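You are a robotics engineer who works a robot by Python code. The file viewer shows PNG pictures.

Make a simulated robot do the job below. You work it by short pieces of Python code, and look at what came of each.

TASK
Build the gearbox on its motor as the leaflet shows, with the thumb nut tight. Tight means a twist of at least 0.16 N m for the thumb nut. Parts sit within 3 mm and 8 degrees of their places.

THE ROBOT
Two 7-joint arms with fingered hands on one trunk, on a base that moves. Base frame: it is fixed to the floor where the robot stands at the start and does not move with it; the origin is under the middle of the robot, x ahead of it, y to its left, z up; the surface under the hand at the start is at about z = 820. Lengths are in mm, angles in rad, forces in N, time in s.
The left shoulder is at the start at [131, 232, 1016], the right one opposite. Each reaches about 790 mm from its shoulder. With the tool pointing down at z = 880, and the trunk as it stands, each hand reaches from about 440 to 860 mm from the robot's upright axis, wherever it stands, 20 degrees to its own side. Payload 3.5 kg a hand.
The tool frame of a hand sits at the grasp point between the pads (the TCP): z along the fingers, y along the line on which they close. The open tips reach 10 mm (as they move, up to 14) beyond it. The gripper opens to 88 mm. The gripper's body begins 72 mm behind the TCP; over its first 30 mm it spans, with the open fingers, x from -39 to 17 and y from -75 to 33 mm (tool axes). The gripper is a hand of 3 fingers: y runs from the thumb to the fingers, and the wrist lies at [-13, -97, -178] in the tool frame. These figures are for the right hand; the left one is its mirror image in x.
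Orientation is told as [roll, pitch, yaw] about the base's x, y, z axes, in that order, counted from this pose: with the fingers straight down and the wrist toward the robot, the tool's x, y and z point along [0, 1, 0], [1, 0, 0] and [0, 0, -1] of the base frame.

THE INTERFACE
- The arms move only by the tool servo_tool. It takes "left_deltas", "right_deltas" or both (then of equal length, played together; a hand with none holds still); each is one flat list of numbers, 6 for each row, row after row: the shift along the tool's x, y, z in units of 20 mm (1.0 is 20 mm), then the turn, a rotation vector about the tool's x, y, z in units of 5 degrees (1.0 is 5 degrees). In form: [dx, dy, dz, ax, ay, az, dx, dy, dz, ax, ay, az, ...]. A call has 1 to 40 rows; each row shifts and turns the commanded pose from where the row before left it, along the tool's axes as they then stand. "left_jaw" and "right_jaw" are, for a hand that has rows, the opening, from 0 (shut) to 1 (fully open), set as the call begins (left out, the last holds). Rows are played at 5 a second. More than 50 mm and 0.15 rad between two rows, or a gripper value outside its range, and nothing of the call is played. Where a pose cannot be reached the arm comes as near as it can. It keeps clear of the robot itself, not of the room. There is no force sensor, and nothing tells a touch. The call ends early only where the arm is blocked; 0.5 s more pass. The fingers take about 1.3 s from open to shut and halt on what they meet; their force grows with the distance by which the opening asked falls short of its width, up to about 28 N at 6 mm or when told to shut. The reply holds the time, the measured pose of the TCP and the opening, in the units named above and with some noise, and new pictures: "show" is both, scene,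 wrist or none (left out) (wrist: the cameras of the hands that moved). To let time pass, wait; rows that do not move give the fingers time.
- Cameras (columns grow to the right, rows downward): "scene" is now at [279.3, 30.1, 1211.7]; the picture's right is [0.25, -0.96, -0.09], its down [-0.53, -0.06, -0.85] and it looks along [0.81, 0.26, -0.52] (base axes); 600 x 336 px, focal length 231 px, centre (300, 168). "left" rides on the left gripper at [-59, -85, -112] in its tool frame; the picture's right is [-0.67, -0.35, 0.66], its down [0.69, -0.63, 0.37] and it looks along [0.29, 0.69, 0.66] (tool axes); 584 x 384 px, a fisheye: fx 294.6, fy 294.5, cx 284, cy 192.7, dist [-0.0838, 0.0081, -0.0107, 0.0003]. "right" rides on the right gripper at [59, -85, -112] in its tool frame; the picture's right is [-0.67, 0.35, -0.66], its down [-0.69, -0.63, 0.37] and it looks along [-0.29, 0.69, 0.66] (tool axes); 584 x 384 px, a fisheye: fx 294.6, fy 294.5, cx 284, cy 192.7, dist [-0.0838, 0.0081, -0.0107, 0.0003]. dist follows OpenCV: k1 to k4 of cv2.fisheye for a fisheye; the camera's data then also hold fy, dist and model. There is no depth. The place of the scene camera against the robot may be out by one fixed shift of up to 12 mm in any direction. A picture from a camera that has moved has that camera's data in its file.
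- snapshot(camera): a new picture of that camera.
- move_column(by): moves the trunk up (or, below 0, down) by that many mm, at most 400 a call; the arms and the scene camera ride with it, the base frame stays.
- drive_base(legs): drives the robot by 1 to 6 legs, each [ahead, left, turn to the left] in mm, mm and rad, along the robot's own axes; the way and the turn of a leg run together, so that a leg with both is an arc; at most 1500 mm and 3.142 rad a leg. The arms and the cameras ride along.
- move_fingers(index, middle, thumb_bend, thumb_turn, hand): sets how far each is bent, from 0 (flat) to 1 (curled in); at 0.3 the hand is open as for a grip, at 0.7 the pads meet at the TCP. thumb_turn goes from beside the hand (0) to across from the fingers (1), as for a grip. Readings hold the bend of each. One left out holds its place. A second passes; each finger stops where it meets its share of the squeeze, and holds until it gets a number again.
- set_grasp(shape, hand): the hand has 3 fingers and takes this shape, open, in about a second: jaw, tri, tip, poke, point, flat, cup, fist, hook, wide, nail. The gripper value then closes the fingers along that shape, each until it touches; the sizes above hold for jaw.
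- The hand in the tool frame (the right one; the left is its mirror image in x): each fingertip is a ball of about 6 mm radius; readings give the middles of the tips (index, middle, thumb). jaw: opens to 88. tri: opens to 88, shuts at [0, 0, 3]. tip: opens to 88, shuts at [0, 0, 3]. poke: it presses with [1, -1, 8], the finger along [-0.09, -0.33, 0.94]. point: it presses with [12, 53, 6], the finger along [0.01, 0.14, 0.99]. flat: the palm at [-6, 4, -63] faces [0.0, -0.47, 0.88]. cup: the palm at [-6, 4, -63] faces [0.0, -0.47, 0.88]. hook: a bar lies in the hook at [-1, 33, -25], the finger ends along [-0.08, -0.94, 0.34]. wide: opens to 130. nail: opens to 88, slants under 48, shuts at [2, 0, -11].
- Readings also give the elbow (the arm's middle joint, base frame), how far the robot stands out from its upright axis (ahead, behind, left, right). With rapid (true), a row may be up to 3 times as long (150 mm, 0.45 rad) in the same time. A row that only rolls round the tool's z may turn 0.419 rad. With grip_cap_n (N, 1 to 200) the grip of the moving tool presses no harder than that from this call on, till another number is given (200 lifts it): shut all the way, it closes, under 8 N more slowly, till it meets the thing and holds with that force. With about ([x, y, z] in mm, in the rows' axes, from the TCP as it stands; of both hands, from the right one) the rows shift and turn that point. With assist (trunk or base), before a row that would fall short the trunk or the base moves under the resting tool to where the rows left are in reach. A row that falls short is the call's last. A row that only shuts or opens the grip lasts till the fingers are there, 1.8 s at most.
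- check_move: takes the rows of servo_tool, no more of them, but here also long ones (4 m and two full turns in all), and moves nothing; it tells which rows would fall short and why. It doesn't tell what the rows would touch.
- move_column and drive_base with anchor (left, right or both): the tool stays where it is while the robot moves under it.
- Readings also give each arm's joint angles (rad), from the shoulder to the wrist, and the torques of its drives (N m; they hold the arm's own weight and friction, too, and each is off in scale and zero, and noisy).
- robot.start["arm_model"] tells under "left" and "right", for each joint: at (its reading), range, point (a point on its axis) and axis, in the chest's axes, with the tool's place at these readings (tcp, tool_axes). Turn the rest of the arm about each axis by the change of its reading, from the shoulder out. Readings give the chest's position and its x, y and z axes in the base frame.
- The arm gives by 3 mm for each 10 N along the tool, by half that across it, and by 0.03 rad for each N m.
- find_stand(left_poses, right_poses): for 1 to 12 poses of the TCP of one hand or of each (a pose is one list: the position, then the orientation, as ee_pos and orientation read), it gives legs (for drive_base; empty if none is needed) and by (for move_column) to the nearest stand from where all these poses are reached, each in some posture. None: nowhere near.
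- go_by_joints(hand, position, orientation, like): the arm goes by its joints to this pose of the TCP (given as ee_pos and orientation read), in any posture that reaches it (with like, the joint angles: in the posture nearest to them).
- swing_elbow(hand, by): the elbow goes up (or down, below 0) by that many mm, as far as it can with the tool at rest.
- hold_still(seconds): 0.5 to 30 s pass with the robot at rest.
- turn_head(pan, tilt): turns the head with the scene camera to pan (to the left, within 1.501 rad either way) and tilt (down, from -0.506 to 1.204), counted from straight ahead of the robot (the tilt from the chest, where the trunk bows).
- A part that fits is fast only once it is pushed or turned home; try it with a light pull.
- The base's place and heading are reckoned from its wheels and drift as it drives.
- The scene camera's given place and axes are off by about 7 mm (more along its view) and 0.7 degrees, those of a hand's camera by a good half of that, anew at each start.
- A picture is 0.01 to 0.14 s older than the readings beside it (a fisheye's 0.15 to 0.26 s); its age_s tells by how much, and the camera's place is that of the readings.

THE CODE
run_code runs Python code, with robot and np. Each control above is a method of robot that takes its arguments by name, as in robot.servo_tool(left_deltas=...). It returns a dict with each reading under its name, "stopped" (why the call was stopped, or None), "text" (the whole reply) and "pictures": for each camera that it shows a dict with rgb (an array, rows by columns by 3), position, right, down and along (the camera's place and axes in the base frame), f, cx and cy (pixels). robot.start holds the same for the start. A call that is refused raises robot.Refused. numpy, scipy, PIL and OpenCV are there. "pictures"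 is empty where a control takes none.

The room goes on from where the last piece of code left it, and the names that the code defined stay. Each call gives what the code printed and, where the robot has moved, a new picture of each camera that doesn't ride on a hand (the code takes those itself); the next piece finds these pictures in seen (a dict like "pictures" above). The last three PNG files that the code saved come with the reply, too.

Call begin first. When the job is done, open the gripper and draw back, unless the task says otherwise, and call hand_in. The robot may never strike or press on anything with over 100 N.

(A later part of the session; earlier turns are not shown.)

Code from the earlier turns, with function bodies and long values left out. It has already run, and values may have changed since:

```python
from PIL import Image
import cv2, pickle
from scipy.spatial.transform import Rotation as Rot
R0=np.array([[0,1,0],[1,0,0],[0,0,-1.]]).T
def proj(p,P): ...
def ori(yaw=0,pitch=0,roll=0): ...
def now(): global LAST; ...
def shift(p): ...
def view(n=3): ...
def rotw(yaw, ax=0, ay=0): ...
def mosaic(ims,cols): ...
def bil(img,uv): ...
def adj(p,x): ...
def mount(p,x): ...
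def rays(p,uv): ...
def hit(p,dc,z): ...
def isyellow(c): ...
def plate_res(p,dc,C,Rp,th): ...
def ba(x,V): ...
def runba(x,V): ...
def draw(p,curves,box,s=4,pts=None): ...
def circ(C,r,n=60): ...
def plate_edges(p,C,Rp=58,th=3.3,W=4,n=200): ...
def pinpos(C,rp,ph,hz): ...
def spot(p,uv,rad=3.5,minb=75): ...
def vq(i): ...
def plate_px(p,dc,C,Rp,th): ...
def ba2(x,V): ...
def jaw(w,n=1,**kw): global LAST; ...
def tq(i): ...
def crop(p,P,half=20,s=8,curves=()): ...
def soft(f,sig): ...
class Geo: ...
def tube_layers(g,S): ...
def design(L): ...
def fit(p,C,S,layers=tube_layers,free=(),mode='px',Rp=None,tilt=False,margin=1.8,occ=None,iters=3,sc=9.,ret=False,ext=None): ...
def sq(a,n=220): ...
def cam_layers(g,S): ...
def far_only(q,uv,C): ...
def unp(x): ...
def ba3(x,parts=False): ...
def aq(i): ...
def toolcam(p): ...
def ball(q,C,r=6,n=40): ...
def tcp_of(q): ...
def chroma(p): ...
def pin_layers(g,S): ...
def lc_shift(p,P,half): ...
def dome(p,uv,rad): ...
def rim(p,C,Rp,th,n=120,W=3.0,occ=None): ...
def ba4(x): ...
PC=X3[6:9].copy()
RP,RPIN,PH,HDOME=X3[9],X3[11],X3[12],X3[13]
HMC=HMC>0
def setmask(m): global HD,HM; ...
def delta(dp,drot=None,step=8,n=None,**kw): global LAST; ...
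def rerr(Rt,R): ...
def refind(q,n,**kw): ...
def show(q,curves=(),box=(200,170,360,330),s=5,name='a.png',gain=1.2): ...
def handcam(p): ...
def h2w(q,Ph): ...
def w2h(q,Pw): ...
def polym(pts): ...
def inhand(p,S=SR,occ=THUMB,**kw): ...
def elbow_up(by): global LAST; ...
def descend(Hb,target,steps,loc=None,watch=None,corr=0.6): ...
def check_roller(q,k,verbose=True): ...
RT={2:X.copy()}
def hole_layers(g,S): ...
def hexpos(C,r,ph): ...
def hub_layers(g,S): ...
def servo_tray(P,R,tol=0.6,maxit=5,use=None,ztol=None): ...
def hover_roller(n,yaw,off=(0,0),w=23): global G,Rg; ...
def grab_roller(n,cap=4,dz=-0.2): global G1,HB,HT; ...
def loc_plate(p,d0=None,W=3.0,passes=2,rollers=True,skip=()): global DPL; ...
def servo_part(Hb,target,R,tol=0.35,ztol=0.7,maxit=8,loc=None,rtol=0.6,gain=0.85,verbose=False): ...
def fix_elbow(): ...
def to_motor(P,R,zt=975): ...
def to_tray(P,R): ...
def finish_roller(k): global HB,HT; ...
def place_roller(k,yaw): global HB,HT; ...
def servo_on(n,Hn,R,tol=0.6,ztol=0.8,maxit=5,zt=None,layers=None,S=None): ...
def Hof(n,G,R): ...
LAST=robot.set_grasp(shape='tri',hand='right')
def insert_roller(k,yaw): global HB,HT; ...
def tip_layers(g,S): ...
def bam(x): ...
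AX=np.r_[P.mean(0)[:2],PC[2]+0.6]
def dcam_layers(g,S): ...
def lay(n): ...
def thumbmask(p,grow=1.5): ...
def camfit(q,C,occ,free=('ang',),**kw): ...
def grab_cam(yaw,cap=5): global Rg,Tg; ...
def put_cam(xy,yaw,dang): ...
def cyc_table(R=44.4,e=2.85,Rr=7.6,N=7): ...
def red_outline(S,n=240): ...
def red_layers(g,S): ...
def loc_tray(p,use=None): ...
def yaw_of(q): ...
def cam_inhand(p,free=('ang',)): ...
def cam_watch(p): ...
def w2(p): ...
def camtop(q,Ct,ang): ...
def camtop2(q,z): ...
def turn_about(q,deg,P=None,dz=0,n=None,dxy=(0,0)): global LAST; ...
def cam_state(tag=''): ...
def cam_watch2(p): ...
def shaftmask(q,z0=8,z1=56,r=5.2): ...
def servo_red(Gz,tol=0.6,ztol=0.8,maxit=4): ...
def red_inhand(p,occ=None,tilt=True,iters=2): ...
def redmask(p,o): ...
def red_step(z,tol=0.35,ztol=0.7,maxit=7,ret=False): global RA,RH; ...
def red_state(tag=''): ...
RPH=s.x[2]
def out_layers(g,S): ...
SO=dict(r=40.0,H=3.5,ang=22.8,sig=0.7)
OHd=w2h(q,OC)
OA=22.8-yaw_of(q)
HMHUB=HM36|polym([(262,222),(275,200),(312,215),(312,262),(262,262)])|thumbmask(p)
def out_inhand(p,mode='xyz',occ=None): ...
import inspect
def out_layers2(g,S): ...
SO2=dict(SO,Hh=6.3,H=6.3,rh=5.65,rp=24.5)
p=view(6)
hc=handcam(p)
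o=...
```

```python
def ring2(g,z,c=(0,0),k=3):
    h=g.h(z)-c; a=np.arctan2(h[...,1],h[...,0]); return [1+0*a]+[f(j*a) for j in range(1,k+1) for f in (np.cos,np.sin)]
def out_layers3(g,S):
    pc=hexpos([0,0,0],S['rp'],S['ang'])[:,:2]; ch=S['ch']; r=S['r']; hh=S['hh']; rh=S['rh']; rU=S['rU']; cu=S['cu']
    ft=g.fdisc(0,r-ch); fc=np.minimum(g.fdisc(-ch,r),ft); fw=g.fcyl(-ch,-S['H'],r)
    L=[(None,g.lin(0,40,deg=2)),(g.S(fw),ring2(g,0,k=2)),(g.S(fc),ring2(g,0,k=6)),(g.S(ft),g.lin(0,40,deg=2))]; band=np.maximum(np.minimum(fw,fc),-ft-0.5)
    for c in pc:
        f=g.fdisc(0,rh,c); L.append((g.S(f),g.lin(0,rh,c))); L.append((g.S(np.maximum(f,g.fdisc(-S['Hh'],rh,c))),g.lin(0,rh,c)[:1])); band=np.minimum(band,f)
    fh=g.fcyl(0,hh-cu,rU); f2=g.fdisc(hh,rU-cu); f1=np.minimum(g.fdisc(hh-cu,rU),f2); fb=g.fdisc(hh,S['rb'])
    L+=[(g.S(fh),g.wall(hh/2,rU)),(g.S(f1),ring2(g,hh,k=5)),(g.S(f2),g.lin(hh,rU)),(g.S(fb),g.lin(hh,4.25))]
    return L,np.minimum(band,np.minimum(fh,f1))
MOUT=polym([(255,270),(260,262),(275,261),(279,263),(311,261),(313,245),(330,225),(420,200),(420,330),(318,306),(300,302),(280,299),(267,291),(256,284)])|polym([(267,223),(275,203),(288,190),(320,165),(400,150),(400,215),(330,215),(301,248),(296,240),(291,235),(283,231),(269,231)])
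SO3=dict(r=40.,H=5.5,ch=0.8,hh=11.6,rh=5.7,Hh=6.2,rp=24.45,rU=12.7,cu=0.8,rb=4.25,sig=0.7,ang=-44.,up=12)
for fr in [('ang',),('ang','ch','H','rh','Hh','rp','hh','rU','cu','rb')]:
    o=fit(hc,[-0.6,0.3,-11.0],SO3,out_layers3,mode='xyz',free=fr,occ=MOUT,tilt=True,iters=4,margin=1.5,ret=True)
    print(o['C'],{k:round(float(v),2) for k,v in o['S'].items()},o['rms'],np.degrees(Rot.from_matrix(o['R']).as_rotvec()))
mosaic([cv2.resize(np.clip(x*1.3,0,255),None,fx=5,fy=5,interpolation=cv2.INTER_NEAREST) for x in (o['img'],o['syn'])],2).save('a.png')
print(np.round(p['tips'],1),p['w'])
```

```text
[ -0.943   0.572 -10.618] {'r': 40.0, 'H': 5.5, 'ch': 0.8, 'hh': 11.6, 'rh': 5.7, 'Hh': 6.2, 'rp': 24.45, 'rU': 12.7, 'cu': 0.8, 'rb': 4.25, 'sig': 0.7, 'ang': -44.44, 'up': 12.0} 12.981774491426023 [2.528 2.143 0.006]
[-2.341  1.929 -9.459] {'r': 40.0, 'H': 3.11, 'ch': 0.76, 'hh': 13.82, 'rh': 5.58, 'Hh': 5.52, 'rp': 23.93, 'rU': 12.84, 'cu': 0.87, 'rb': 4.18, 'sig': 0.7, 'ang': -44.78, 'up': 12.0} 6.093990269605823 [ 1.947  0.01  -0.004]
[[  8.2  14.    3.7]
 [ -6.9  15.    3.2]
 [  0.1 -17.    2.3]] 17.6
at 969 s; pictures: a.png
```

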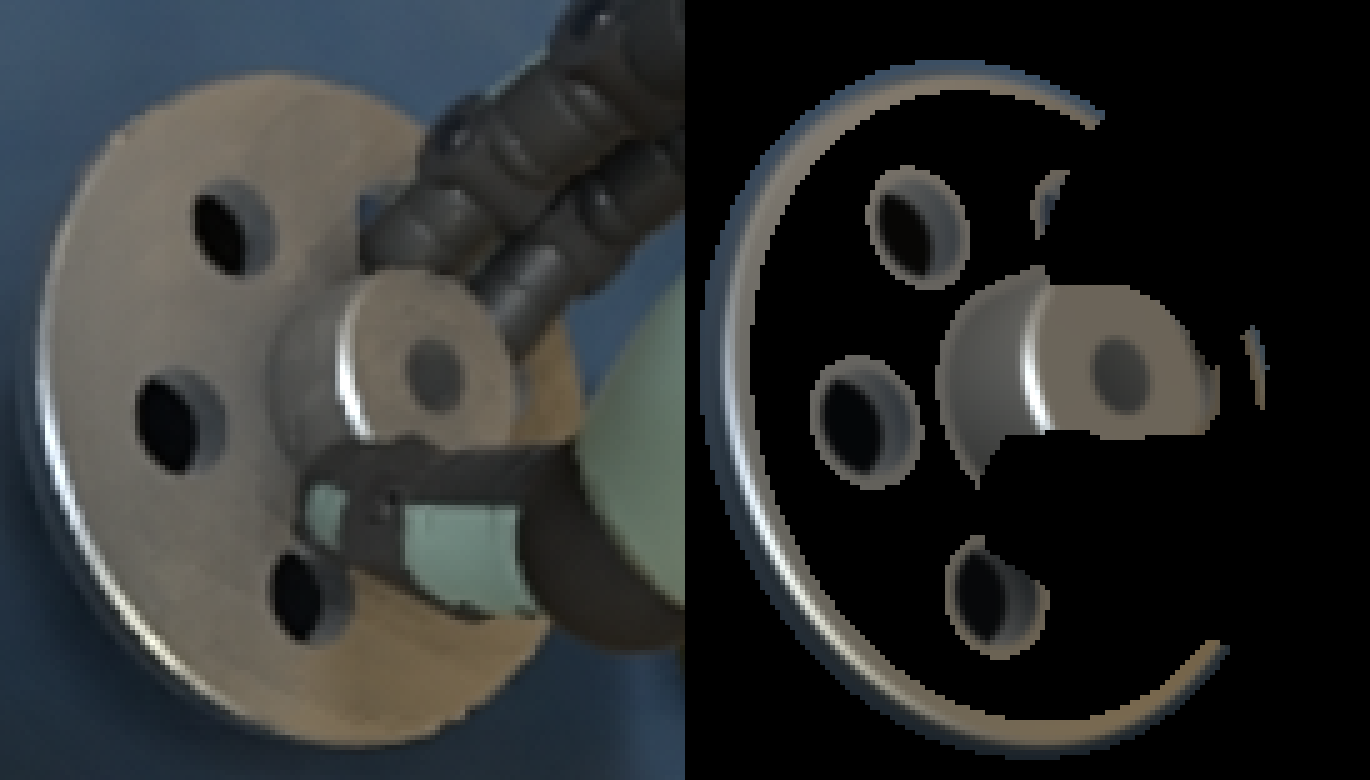

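```python
sc=24.45/o['S']['rp']; cam=np.array(hc['position']); OC=cam+sc*(o['C']-cam)
SO4={k:(float(v)*sc if k not in('ang','sig','up') else float(v)) for k,v in o['S'].items()}; OR=o['R']; print(OC,SO4)
def out_in(p,mode='xyz',ret=False):
    return fit(handcam(p),OC,SO4,out_layers3,mode=mode,free=('ang',),occ=MOUT,tilt=True,Rp=OR,iters=2,margin=1.5,ret=ret)
def ostr(o): return 'C %s ang %.1f tilt %s rms %.1f'%(np.round(o['C'],2),o['S']['ang'],np.round(np.degrees(Rot.from_matrix(o['R']).as_rotvec())[:2],1),o['rms'])
print(ostr(out_in(p)))
to_motor([AX[0],AX[1],985],ori(110.5),zt=990)
p=view(3); print(ostr(out_in(p))); Image.fromarray(np.clip(p['rgb']*1.2,0,255).astype(np.uint8)).resize((1168,768),Image.BICUBIC).save('a.png')
```

```text
[ -0.434   0.514 -12.245] {'r': np.float64(40.87448035845152), 'H': np.float64(3.1742547651308883), 'ch': np.float64(0.7813849713499311), 'hh': np.float64(14.125775502699012), 'rh': np.float64(5.706851297663016), 'Hh': np.float64(5.645441019422405), 'rp': np.float64(24.449999999999996), 'rU': np.float64(13.116880233533584), 'cu': np.float64(0.8868211090862973), 'rb': np.float64(4.271697047979688), 'sig': 0.7, 'ang': -44.778939389726226, 'up': 12.0}
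C [ -0.43   0.51 -12.24] ang -44.8 tilt [1.9 0. ] rms 6.1
elbow [605.9, 40.1, 1277.8] [ 1.52  1.53 -1.76  1.58 -1.    0.74  2.12] (80, 'cam') [623.5, 385.5, 990.3]
at [624.5 386.5 984.7] err [-0.5 -0.2 -0.3] [-0.3  -0.17  0.08] q [ 1.5   1.52 -1.76  1.57 -1.    0.73  2.12] cl (79, 'cam') s 282.0
C [ -0.5    0.99 -12.22] ang -46.0 tilt [1.6 1.4] rms 8.7
at 983 s; pictures: scene, a.png
```

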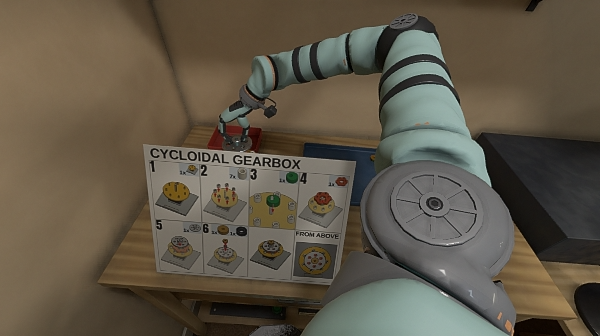

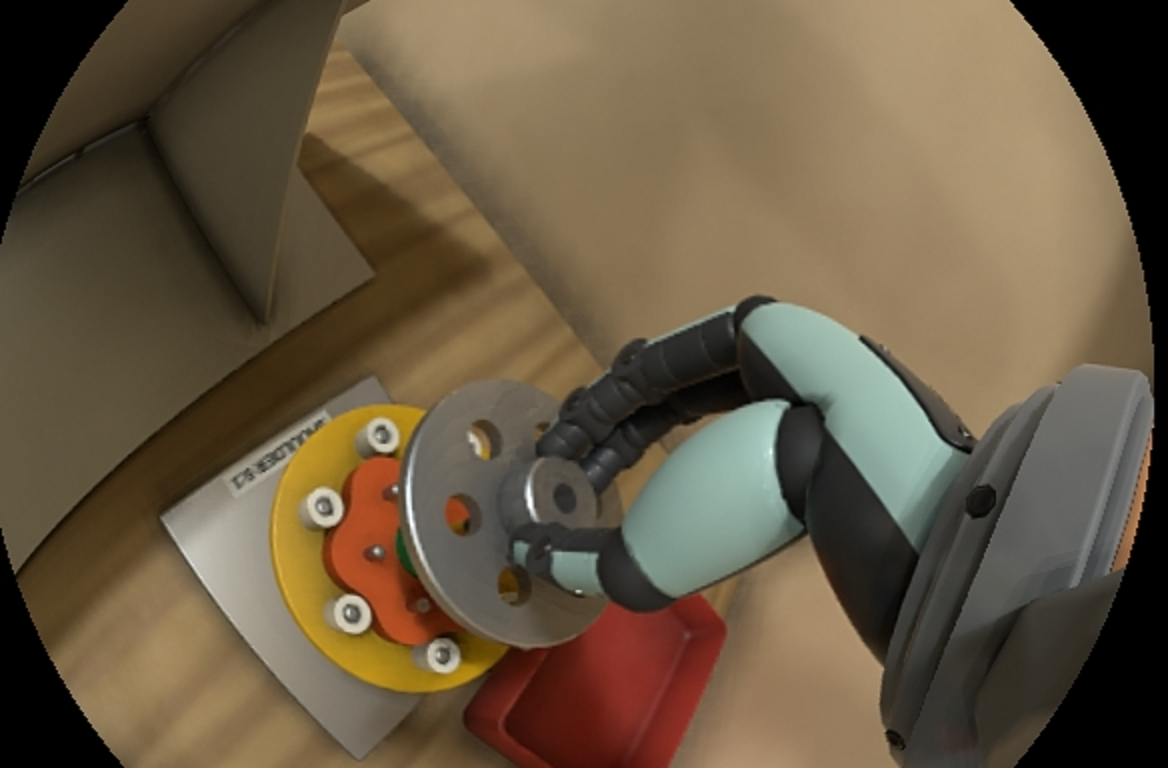

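```python
def discmask(p,o,grow=2.5):
    hc=handcam(p); m=np.zeros((384,584),np.uint8)
    pts=proj(hc,o['C']+np.vstack([circ([0,0,0],41+grow*0.5,48),circ([0,0,-5.8],41+grow*0.5,48)])@o['R'].T)
    cv2.fillConvexPoly(m,cv2.convexHull(np.round(pts).astype(np.int32)),1); return (m>0)|MOUT|HMC
p=view(5); o=out_in(p,'xy',ret=True); print(ostr(o)); o2=out_in(p); print(ostr(o2))
setmask(discmask(p,o)); q=loc_plate(p); print(q['nrim'],q['nob'],q['err'],q['perr'],np.round(q['d'],2),yaw_of(q))
def bot(o): return o['C']+o['R']@np.array([0,0,-5.7])
print('bottom centre',h2w(q,bot(o))-AX,'phase',(yaw_of(q)+o['S']['ang'])%60)
RPN=hexpos(AX+[0.05,-3.0,21.2],24.4,RPH)
a=show(q,[circ(PC,RP,120),np.array([RT[k] for k in range(7)]),RPN,np.array([AX+[0,0,z] for z in (14,43,54)])],(125,180,325,360),5,None)
b=cv2.resize(np.clip(o['syn']*1.2,0,255),None,fx=5,fy=5,interpolation=cv2.INTER_NEAREST)
Image.fromarray(a).save('a.png'); Image.fromarray(b.astype(np.uint8)).save('b.png')
```

```text
C [ -0.48   0.98 -12.24] ang -46.0 tilt [1.6 1.3] rms 8.6
C [ -0.5    0.99 -12.22] ang -46.0 tilt [1.6 1.3] rms 8.6
28 3 0.0825979840470019 0.7333580236501689 [-0.95  0.14 -0.27 -0.02  0.   -0.03] 110.48646557922399
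bottom centre [-0.709 -1.384 72.249] phase 4.4467923403951914
at 984 s; pictures: scene, a.png, b.png
```

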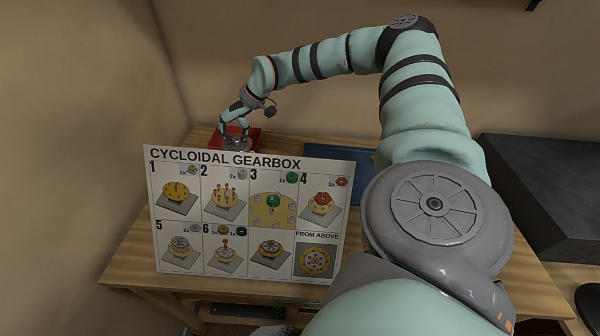

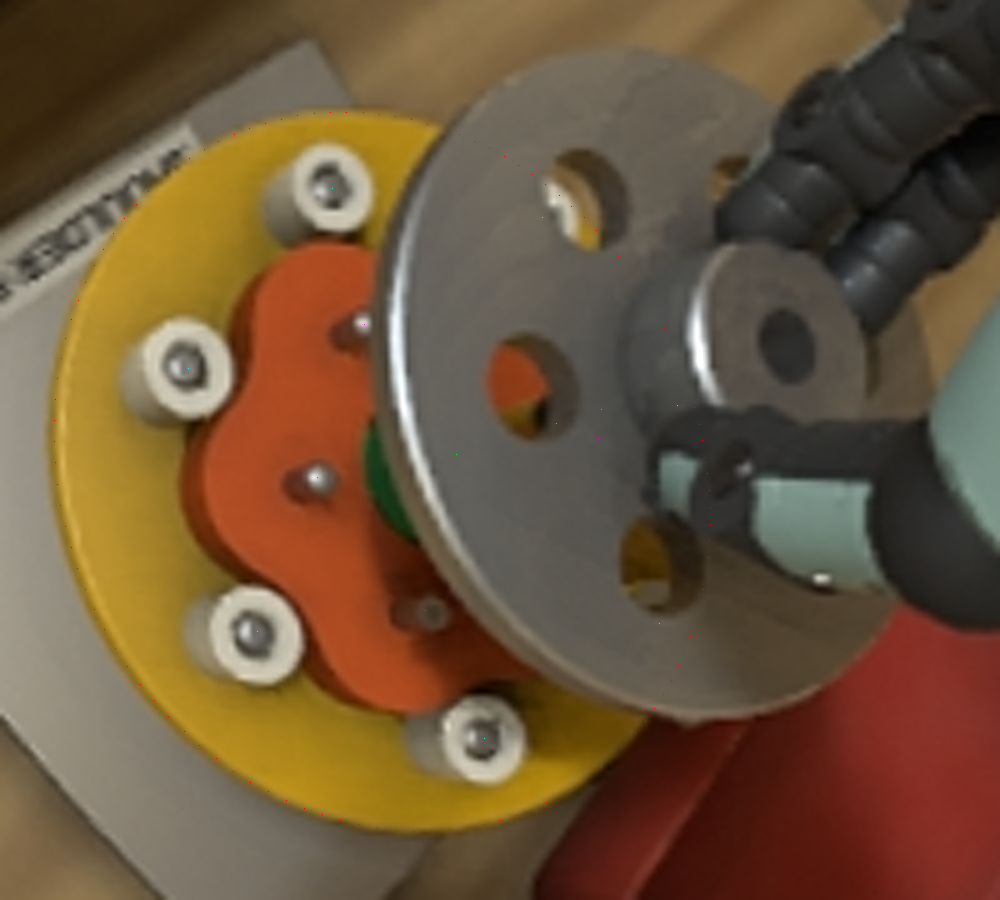

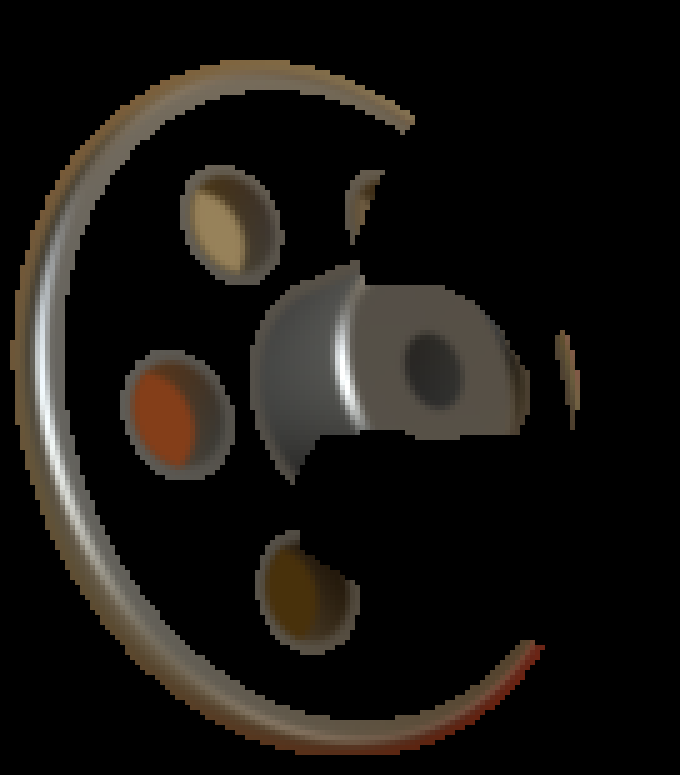

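```python
OC=o['C']; OR=o['R']; SO4['ang']=o['S']['ang']
def Rlev(o,yaw): return Rot.from_euler('z',yaw,degrees=True).as_matrix()@o['R'].T@R0
assert np.allclose(ori(112),Rot.from_euler('z',112,degrees=True).as_matrix()@R0,atol=1e-6)
RO=Rlev(o,(RPH-o['S']['ang'])+60)
q=servo_part(bot(o),AX+[0,0,64],RO,tol=0.6,ztol=1.0,verbose=True)
q=servo_part(bot(o),AX+[0,0,58],RO,tol=0.3,ztol=0.7,verbose=True)
def ostate(n=3):
    p=view(n); o=out_in(p,'xy'); q=loc_plate(p); Rw=tcp_of(q)[1]@R0.T@o['R']
    print(ostr(o),'| bottom',np.round(h2w(q,bot(o))-AX,2),'phase %.1f'%((np.degrees(np.arctan2(Rw[1,0],Rw[0,0]))+o['S']['ang'])%60),'lean',np.round(np.degrees(Rw[:2,2]),1),q['nrim'],q['nob'],'tq',np.round(LAST['right_joint torques'],1)[[1,3,4,5]]); return p,o,q
p,o,q=ostate()
show(q,[circ(PC,RP,120),np.array([RT[k] for k in range(7)]),RPN],(125,180,325,360),5)
```

```text
it 0 e [ 0.72  1.37 -8.2 ] r [ 2.22 -0.89  1.62] 28 3 0.05 0.72 [-0.9  0.1 -0.3 -0.  -0.  -0. ]
  it 1 e [-0.31 -1.29 -1.57] r [ 0.3  -0.24  0.17] 27 3 0.09 0.91 [-1.5  1.  -0.2 -0.   0.  -0. ]
  it 2 e [-0.06 -0.52 -0.2 ] r [ 0.2  -0.2   0.23] 26 3 0.06 0.92 [ 0.3  0.4 -0.3 -0.   0.  -0.1]
  it 0 e [-0.03 -0.45 -6.23] r [ 0.2  -0.21  0.19] 27 3 0.08 0.96 [ 0.3  0.3 -0.3 -0.   0.  -0.1]
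  it 1 e [-0.79  0.62 -1.4 ] r [ 0.11 -0.29  0.25] 27 2 0.06 1.05 [-0.4 -0.7 -1.  -0.1  0.  -0. ]
  it 2 e [ 0.69  0.31 -0.09] r [ 0.26 -0.18  0.12] 26 3 0.08 0.94 [-0.3 -0.1 -0.5 -0.   0.   0. ]
  it 3 e [ 0.18 -0.36  0.12] r [ 0.21 -0.18  0.19] 27 3 0.06 0.92 [-0.5  1.3 -0.4 -0.   0.   0. ]
  it 4 e [ 0.17 -0.37  0.11] r [ 0.21 -0.17  0.2 ] 27 3 0.08 0.94 [-0.5  1.3 -0.4 -0.   0.   0. ]
  it 5 e [-0.4   0.19  0.25] r [ 0.27 -0.2   0.23] 26 2 0.04 0.87 [-2.3 -0.2 -1.6 -0.   0.  -0.1]
  it 6 e [-0.4   0.2   0.25] r [ 0.27 -0.2   0.23] 26 2 0.06 0.9 [-2.2 -0.2 -1.5 -0.   0.  -0.1]
  it 7 e [0.27 0.11 0.37] r [ 0.23 -0.26  0.24] 28 2 0.1 0.98 [-0.4  0.2 -0.6 -0.   0.  -0. ]
C [ -0.22   0.16 -12.24] ang -46.5 tilt [0.9 0.4] rms 8.3 | bottom [ 0.42  0.54 57.63] phase 5.4 lean [-0.1 -0.9] 27 2 tq [ 5.7 -1.   0.2 -0.1]
at 994 s; pictures: scene, a.png
```

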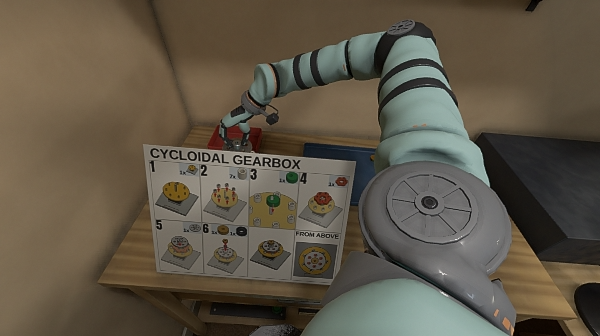

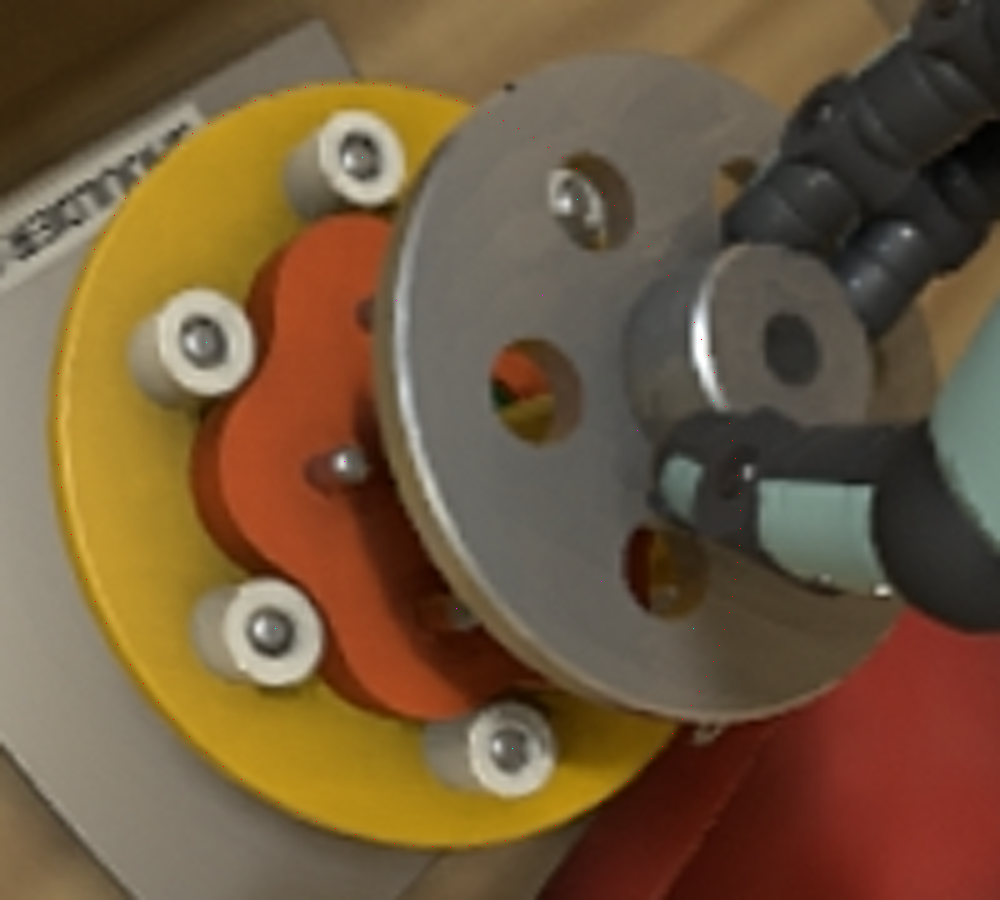

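```python
def ostate(n=2,mode='xy'):
    global OC,OR
    p=view(n); o=out_in(p,mode); q=loc_plate(p); Rw=tcp_of(q)[1]@R0.T@o['R']
    o['b']=h2w(q,bot(o))-AX; o['ph']=(np.degrees(np.arctan2(Rw[1,0],Rw[0,0]))+o['S']['ang']+30)%60-30; o['lean']=np.degrees(Rw[:2,2]); o['T']=tcp_of(q)[0]-AX
    print(ostr(o),'| bot',np.round(o['b'],2),'ph %.1f'%o['ph'],'lean',np.round(o['lean'],1),q['nrim'],q['nob'],'tq',np.round(LAST['right_joint torques'],1)[[1,3,4,5]]); return p,o,q
def ostep(o,dz,g=0.7,rot=True):
    e=np.clip(-o['b'][:2],-1,1)*g
    r=np.array([o['lean'][1],-o['lean'][0],RPH-o['ph']])*0.6 if rot else np.zeros(3)
    r[np.abs(r)<0.25]=0
    # turning about the TCP moves the bottom: allow for it
    e=e-np.cross(np.radians(r),[0,0,-18.])[:2]
    delta([e[0],e[1],-dz],r,step=1.5)
p,o,q=ostate()
for dz in (0,1.5,2,2,2):
    ostep(o,dz); p,o,q=ostate()
show(q,[circ(PC,RP,120),np.array([RT[k] for k in range(7)]),RPN],(125,180,325,360),5)
```

```text
C [ -0.22   0.15 -12.24] ang -46.5 tilt [0.9 0.4] rms 8.1 | bot [ 0.43  0.52 57.66] ph 5.4 lean [-0.1 -0.9] 28 2 tq [ 5.7 -1.1  0.1 -0.1]
C [ -0.26  -0.34 -12.24] ang -42.7 tilt [1.5 1.3] rms 8.7 | bot [ 0.98  0.59 57.55] ph 9.6 lean [-0.   0.6] 26 2 tq [ 5.5 -1.   0.2 -0.1]
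C [ -0.32  -0.27 -12.24] ang -43.5 tilt [-0.8  1.4] rms 8.9 | bot [-0.29  0.29 55.73] ph 6.6 lean [-1.8 -0.4] 30 2 tq [ 5.9 -0.7  0.2 -0.1]
C [ -0.18  -0.03 -12.24] ang -44.6 tilt [-1.1  1.5] rms 9.6 | bot [-0.35 -0.14 54.68] ph 5.2 lean [-1.2 -0.1] 27 2 tq [ 5.6 -0.9  0.2 -0.1]
C [ -0.13  -0.02 -12.24] ang -44.6 tilt [-1.1  1.4] rms 9.4 | bot [-0.01 -0.2  52.36] ph 5.6 lean [-0.4 -0.5] 30 2 tq [ 5.6 -0.8  0.2 -0.1]
C [  0.02   0.63 -12.24] ang -46.9 tilt [1.1 1.4] rms 9.4 | bot [-0.43 -0.26 50.56] ph 3.4 lean [1.5 0.6] 30 2 tq [ 6.1 -0.6  0.2 -0.1]
at 1000 s; pictures: scene, a.png
```

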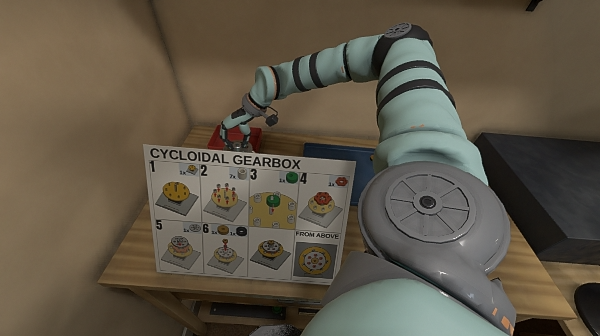

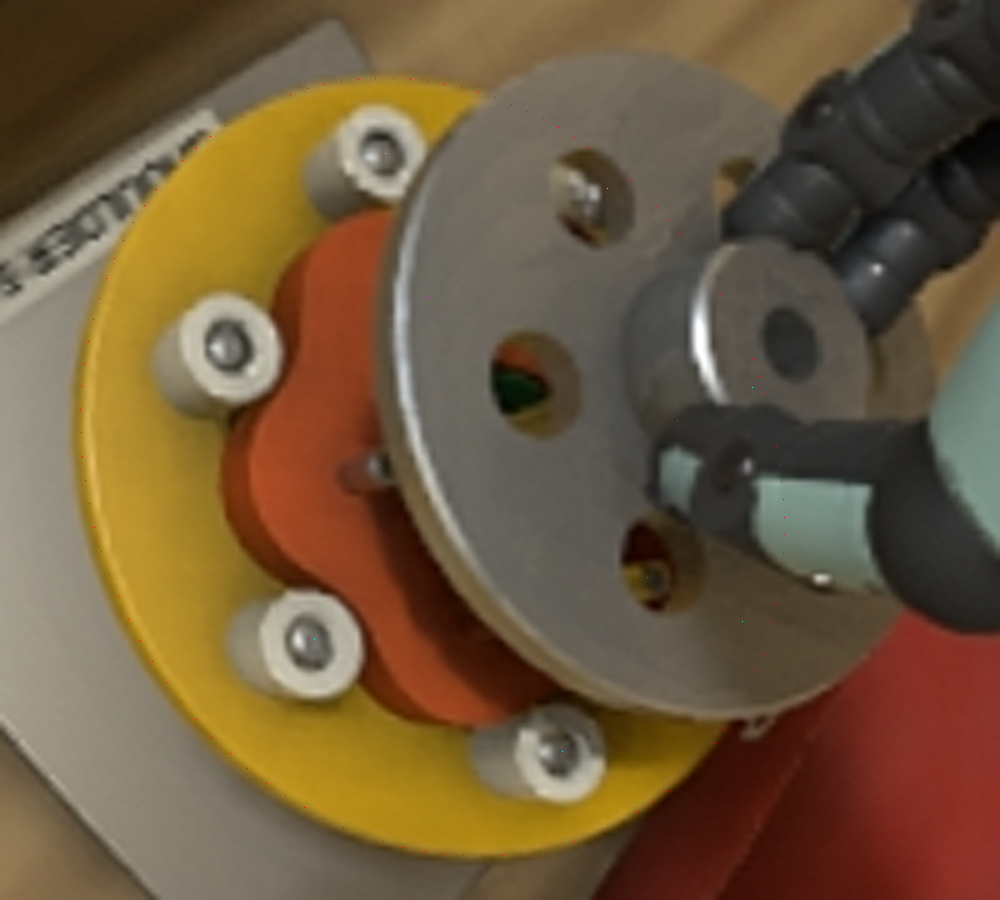

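```python
for dz in (2,2,2,2,2,2):
    ostep(o,dz,rot=False); p,o,q=ostate()
    o3=out_in(p); print('     xyz',ostr(o3),'tips',np.round(p['tips'][:,2],1))
    if o3['C'][2]>-11.2 or np.abs(o['lean']).max()>3.5: print('contact'); break
show(q,[circ(PC,RP,120),np.array([RT[k] for k in range(7)]),RPN],(125,180,325,360),5)
```

```text
C [ -0.03   0.57 -12.24] ang -47.1 tilt [1.7 1.6] rms 9.7 | bot [-0.09  0.16 48.67] ph 3.2 lean [2.  1.1] 29 2 tq [ 5.8 -1.3  0.2 -0.3]
     xyz C [  0.     0.55 -12.31] ang -47.1 tilt [1.7 1.6] rms 9.7 tips [3.6 3.1 1.3]
C [ -0.03   0.35 -12.24] ang -47.2 tilt [0.9 1.5] rms 8.9 | bot [ 0.1   0.15 46.37] ph 3.2 lean [1.3 0.9] 31 2 tq [ 5.8 -1.   0.2 -0.2]
     xyz C [ -0.02   0.35 -12.29] ang -47.2 tilt [1.  1.5] rms 8.9 tips [3.6 3.1 1.3]
C [ -0.33  -0.03 -12.24] ang -44.7 tilt [1.3 1.3] rms 9.3 | bot [-0.16  0.07 44.19] ph 5.7 lean [1.7 0.7] 33 2 tq [ 6.1 -1.1  0.2 -0.3]
     xyz C [ -0.35  -0.02 -12.24] ang -44.7 tilt [1.3 1.3] rms 9.3 tips [3.6 3.1 1.5]
C [ -0.12   0.58 -12.24] ang -45.8 tilt [3.8 1.9] rms 8.9 | bot [-0.35 -0.69 42.37] ph 4.6 lean [3.8 2.3] 34 2 tq [ 5.5 -0.9  0.1 -0.2]
     xyz C [-2.41  2.38 -7.3 ] ang -45.5 tilt [ 2.1 -0.8] rms 14.2 tips [3.6 3.1 1.8]
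contact
at 1005 s; pictures: scene, a.png
```

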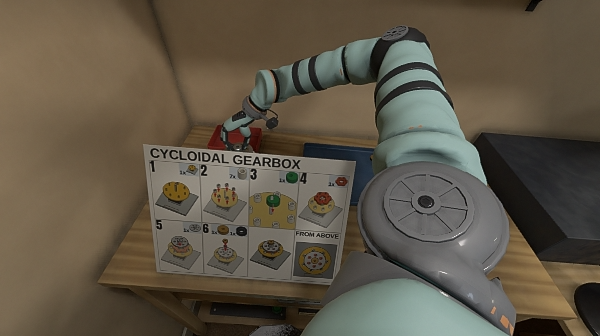

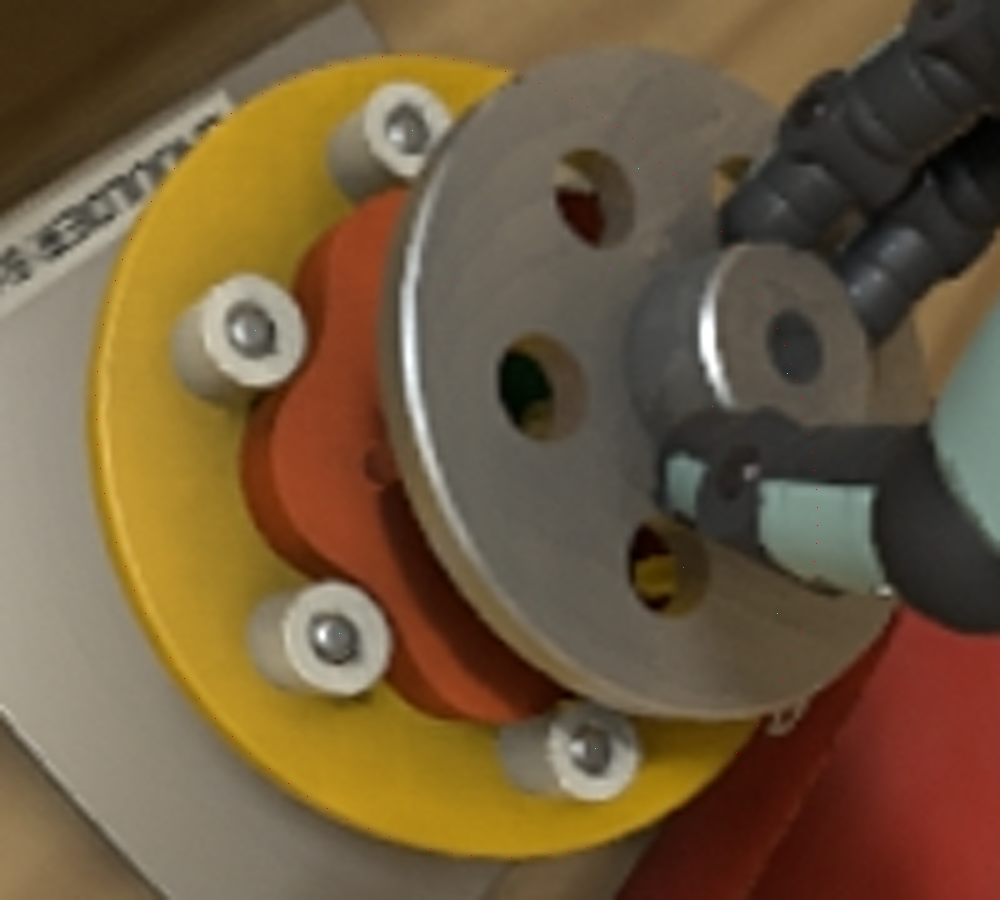

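```python
OC=o['C']; OR=o['R']; SO4['ang']=o['S']['ang']
p,o,q=ostate(4); print('   ',ostr(out_in(p)), o['T'])
delta([0,0,2.0],step=1.5); p,o,q=ostate(3); print('   ',ostr(out_in(p)), o['T'])
```

```text
C [ -0.12   0.41 -12.24] ang -46.0 tilt [3.2 2.1] rms 8.4 | bot [-0.17 -0.65 42.37] ph 4.4 lean [3.3 2.3] 34 2 tq [ 6.  -1.   0.1 -0.2]
    C [ -0.19   0.44 -12.11] ang -46.1 tilt [3.2 2.1] rms 8.4 [ 0.7   -0.356 60.301]
C [ -0.24   0.06 -12.24] ang -46.2 tilt [0.9 2.1] rms 8.9 | bot [ 1.02 -0.88 44.04] ph 4.1 lean [1.  1.4] 33 2 tq [ 6.2 -1.1  0.2 -0.1]
    C [ -0.29   0.08 -12.14] ang -46.2 tilt [0.8 2.1] rms 8.9 [ 1.291 -0.704 61.979]
at 1006 s; pictures: scene
```

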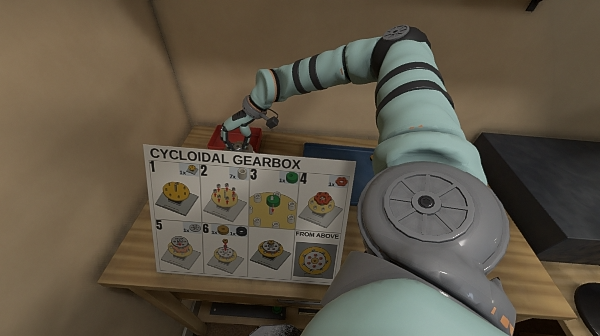

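```python
ostep(o,0,rot=True); p,o,q=ostate()
for dz in (0.5,1.2,1.2,1.2,1.5,1.5):
    ostep(o,dz,rot=False); p,o,q=ostate(); OC=o['C']; OR=o['R']; SO4['ang']=o['S']['ang']
    o3=out_in(p); print('     xyz',ostr(o3),'T',np.round(o['T'],2))
    if o3['C'][2]>-11.2 or np.abs(o['lean']).max()>4: print('contact'); break
show(q,[circ(PC,RP,120),np.array([RT[k] for k in range(7)]),RPN],(125,180,325,360),5)
```

```text
C [ -0.26   0.14 -12.24] ang -46.2 tilt [1.2 2.2] rms 9.1 | bot [ 0.05  0.23 44.76] ph 5.1 lean [1. 1.] 33 2 tq [ 6.  -1.   0.2 -0.2]
C [ -0.57   0.12 -12.24] ang -46.4 tilt [1.1 2.2] rms 8.8 | bot [-0.03 -0.04 43.68] ph 4.9 lean [0.9 0.9] 34 2 tq [ 6.2 -0.9  0.1 -0.2]
     xyz C [ -0.54   0.15 -12.33] ang -46.3 tilt [1.4 2.2] rms 8.8 T [ 0.11  0.32 61.63]
C [ -0.52  -0.19 -12.24] ang -46.1 tilt [0.3 2.4] rms 9.2 | bot [-0.34  0.02 43.05] ph 5.1 lean [0.1 0.8] 35 2 tq [ 5.5 -0.5  0.2 -0.1]
     xyz C [ -0.7   -0.08 -12.03] ang -46.2 tilt [0.4 2.5] rms 9.4 T [-0.55  0.19 61.01]
C [ -0.58  -0.13 -12.24] ang -46.1 tilt [0.8 2.7] rms 9.0 | bot [-0.37 -0.09 42.85] ph 5.1 lean [0.5 1.3] 35 2 tq [ 5.4 -0.6  0.1 -0.1]
     xyz C [ -0.81  -0.   -11.83] ang -46.1 tilt [0.7 2.7] rms 9.0 T [-0.5   0.22 60.81]
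C [ -0.5   -0.23 -12.24] ang -46.0 tilt [0.8 2.9] rms 9.0 | bot [-0.36 -0.05 42.4 ] ph 5.3 lean [0.4 1.5] 33 2 tq [ 5.  -0.6  0.  -0.1]
     xyz C [ -0.88  -0.02 -11.58] ang -46.1 tilt [0.6 3. ] rms 9.1 T [-0.57  0.16 60.36]
C [ -1.27   0.8  -12.24] ang -44.7 tilt [4.5 2.3] rms 8.0 | bot [-0.59 -1.15 39.06] ph 6.8 lean [3.8 1.7] 33 2 tq [ 6.1 -1.2  0.2 -0.5]
     xyz C [ -1.35   0.86 -12.18] ang -44.7 tilt [4.5 2.4] rms 8.1 T [ 0.16  0.06 57.04]
C [ -1.34   0.83 -12.24] ang -45.8 tilt [4.4 2.3] rms 7.6 | bot [-0.67 -1.37 37.12] ph 5.7 lean [3.7 1.8] 36 2 tq [ 6.3 -1.3  0.1 -0.5]
     xyz C [ -1.19   0.75 -12.46] ang -45.8 tilt [4.4 2.2] rms 7.5 T [ 0.08 -0.07 55.09]
at 1013 s; pictures: scene, a.png
```

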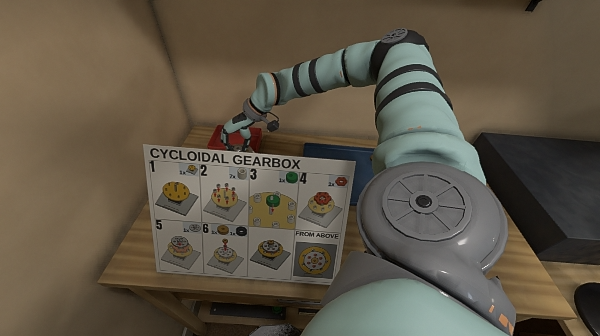

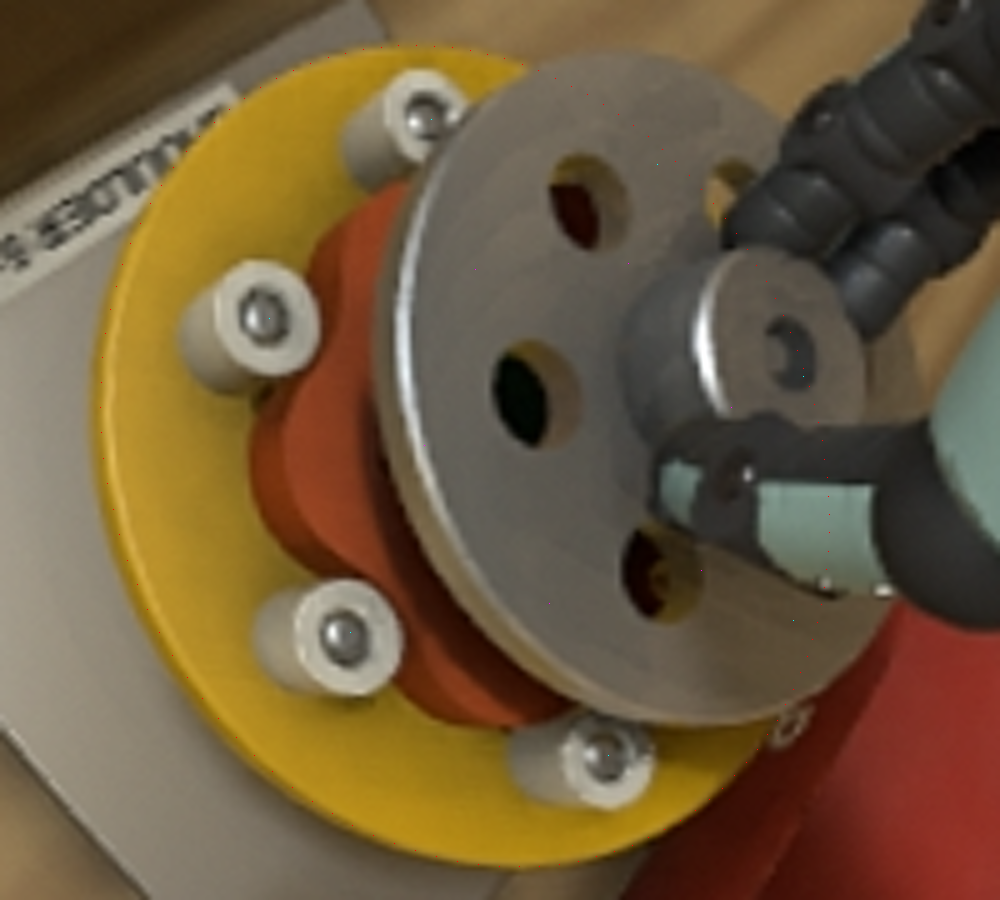

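```python
def ostep2(o,dz,g=0.6,yawc=True):
    e=np.clip(-np.radians(o['lean'])*15,-1,1)*g
    r=np.array([0,0,(RPH-o['ph'])*0.6 if yawc and abs(RPH-o['ph'])>0.5 else 0])
    delta([e[0],e[1],-dz],r,step=1.5)
for dz in (0.5,2,2.5,2.5,2.5,2.5):
    ostep2(o,dz); p,o,q=ostate(); OC=o['C']; OR=o['R']; SO4['ang']=o['S']['ang']
    o3=out_in(p); print('     xyz',ostr(o3),'T',np.round(o['T'],2))
    if o3['C'][2]>-11.2 or np.abs(o['lean']).max()>4.5: print('contact'); break
show(q,[circ(PC,RP,120),np.array([RT[k] for k in range(7)]),RPN],(125,180,325,360),5)
```

```text
C [ -1.35   0.85 -12.24] ang -45.9 tilt [4.4 2.3] rms 8.0 | bot [-0.67 -1.37 37.15] ph 5.7 lean [3.7 1.8] 35 2 tq [ 5.9 -1.3  0.1 -0.5]
     xyz C [ -1.21   0.77 -12.46] ang -45.8 tilt [4.4 2.2] rms 7.9 T [ 0.08 -0.05 55.12]
C [ -1.18   0.33 -12.24] ang -46.0 tilt [1.9 1.9] rms 8.2 | bot [-0.57 -1.09 33.74] ph 5.5 lean [1.5 0.4] 39 2 tq [ 6.  -1.1  0.2 -0.3]
     xyz C [ -0.99   0.23 -12.58] ang -45.9 tilt [2.1 1.8] rms 8.0 T [-0.47 -0.26 51.71]
C [ -1.2   -0.13 -12.24] ang -45.7 tilt [0.3 1.7] rms 11.6 | bot [-0.46 -0.98 30.8 ] ph 6.0 lean [ 0.1 -0.3] 36 2 tq [ 6.  -0.6  0.3 -0. ]
     xyz C [ -1.02  -0.22 -12.54] ang -45.6 tilt [0.4 1.6] rms 11.5 T [-0.92 -0.36 48.78]
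C [ -1.2    0.05 -12.24] ang -46.1 tilt [0.8 1.6] rms 11.1 | bot [-0.47 -0.98 29.44] ph 5.7 lean [ 0.6 -0.1] 39 1 tq [ 6.5 -1.   0.2 -0.3]
     xyz C [ -1.02  -0.05 -12.57] ang -46.0 tilt [1.  1.6] rms 11.0 T [-0.73 -0.26 47.42]
C [ -1.09   0.05 -12.24] ang -46.1 tilt [0.8 1.3] rms 12.9 | bot [-0.34 -0.88 26.71] ph 5.8 lean [ 0.8 -0.5] 36 0 tq [ 6.4 -1.1  0.1 -0.4]
     xyz C [ -1.01  -0.01 -12.38] ang -46.1 tilt [0.8 1.3] rms 12.9 T [-0.5  -0.31 44.69]
C [ -1.01   0.06 -12.24] ang -46.0 tilt [0.7 1.2] rms 13.8 | bot [-0.37 -0.79 24.48] ph 5.9 lean [ 0.7 -0.5] 36 0 tq [ 6.6 -1.   0.2 -0.3]
     xyz C [ -1.03   0.   -12.27] ang -46.2 tilt [0.5 1.4] rms 13.8 T [-0.53 -0.3  42.45]
at 1020 s; pictures: scene, a.png
```

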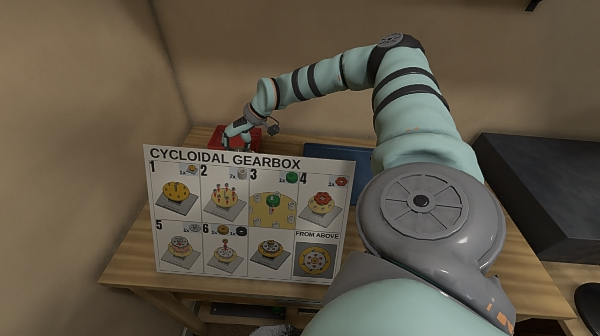

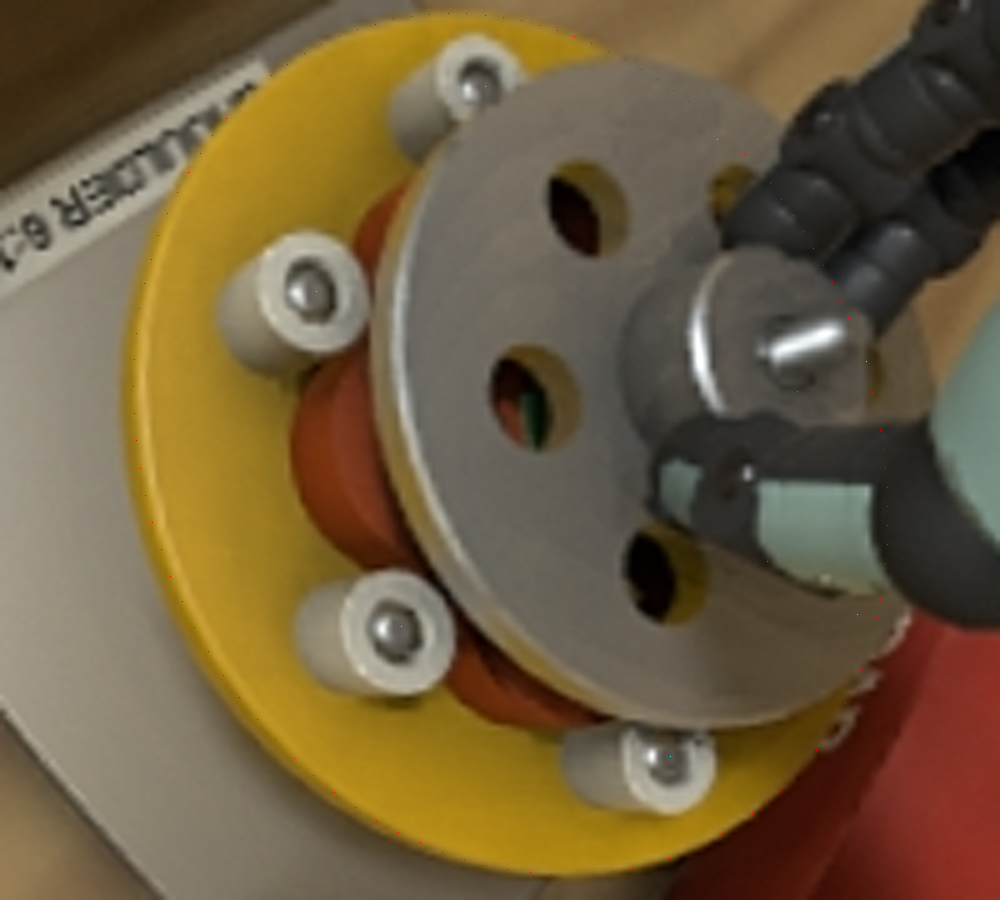

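```python
MOUT0=MOUT.copy()
MOUT=MOUT0|polym([(274,243),(300,232),(325,225),(325,250),(300,256),(277,259)])
for dz in (1.5,1.5,1.5,1.5,1.5,1.5):
    ostep2(o,dz); p,o,q=ostate(); OC=o['C']; OR=o['R']; SO4['ang']=o['S']['ang']
    o3=out_in(p); print('     xyz',ostr(o3),'T',np.round(o['T'],2))
    if o3['C'][2]>-11.4 or np.abs(o['lean']).max()>3 or LAST['right_joint torques'][1]<4.8: print('contact'); break
show(q,[circ(PC,RP,120),np.array([RT[k] for k in range(7)]),RPN],(125,160,345,370),4.5)
```

```text
C [ -0.95   0.08 -12.24] ang -45.6 tilt [0.6 1.2] rms 9.0 | bot [-0.63 -0.76 22.42] ph 6.3 lean [ 0.7 -0.4] 40 0 tq [ 6.7 -0.7  0.2 -0.3]
     xyz C [ -0.9    0.02 -12.39] ang -45.7 tilt [0.7 1.3] rms 8.9 T [-0.73 -0.27 40.39]
C [ -0.61   0.03 -12.24] ang -44.4 tilt [0.8 1.1] rms 9.9 | bot [-0.57 -0.58 21.31] ph 7.6 lean [ 0.8 -0.7] 39 0 tq [ 6.4 -0.8  0.2 -0.4]
     xyz C [ -0.6    0.04 -12.2 ] ang -44.3 tilt [0.8 1. ] rms 10.0 T [-0.58 -0.5  39.26]
C [ -0.53  -0.08 -12.24] ang -44.3 tilt [0.5 1. ] rms 11.5 | bot [-0.48 -0.48 20.3 ] ph 6.6 lean [ 0.7 -0.8] 39 0 tq [ 6.6 -1.1  0.2 -0.3]
     xyz C [ -0.57  -0.05 -12.15] ang -44.3 tilt [0.5 0.9] rms 11.6 T [-0.55 -0.51 38.26]
C [ -0.4    0.07 -12.24] ang -45.6 tilt [0.5 1.1] rms 11.3 | bot [-0.46 -0.52 18.55] ph 4.9 lean [ 0.7 -0.8] 43 0 tq [ 6.1 -0.8  0.2 -0.2]
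     xyz C [ -0.47   0.09 -12.09] ang -45.7 tilt [0.3 1. ] rms 11.3 T [-0.32 -0.61 36.5 ]
C [ -0.49   0.33 -12.24] ang -46.5 tilt [0.6 1.1] rms 12.7 | bot [-0.65 -0.34 17.19] ph 4.5 lean [ 0.8 -0.5] 43 0 tq [ 5.6 -0.6  0.3 -0.4]
     xyz C [ -0.67   0.4  -11.74] ang -46.6 tilt [0.1 0.9] rms 12.7 T [-0.28 -0.17 35.14]
C [ -0.65   0.51 -12.24] ang -46.1 tilt [0.8 0.9] rms 12.7 | bot [-0.69 -0.44 15.52] ph 5.7 lean [ 0.9 -0.5] 41 0 tq [ 6.3 -1.2  0.2 -0.4]
     xyz C [ -0.75   0.53 -11.78] ang -46.1 tilt [0.3 0.6] rms 12.9 T [-0.24 -0.06 33.48]
at 1027 s; pictures: scene, a.png
```

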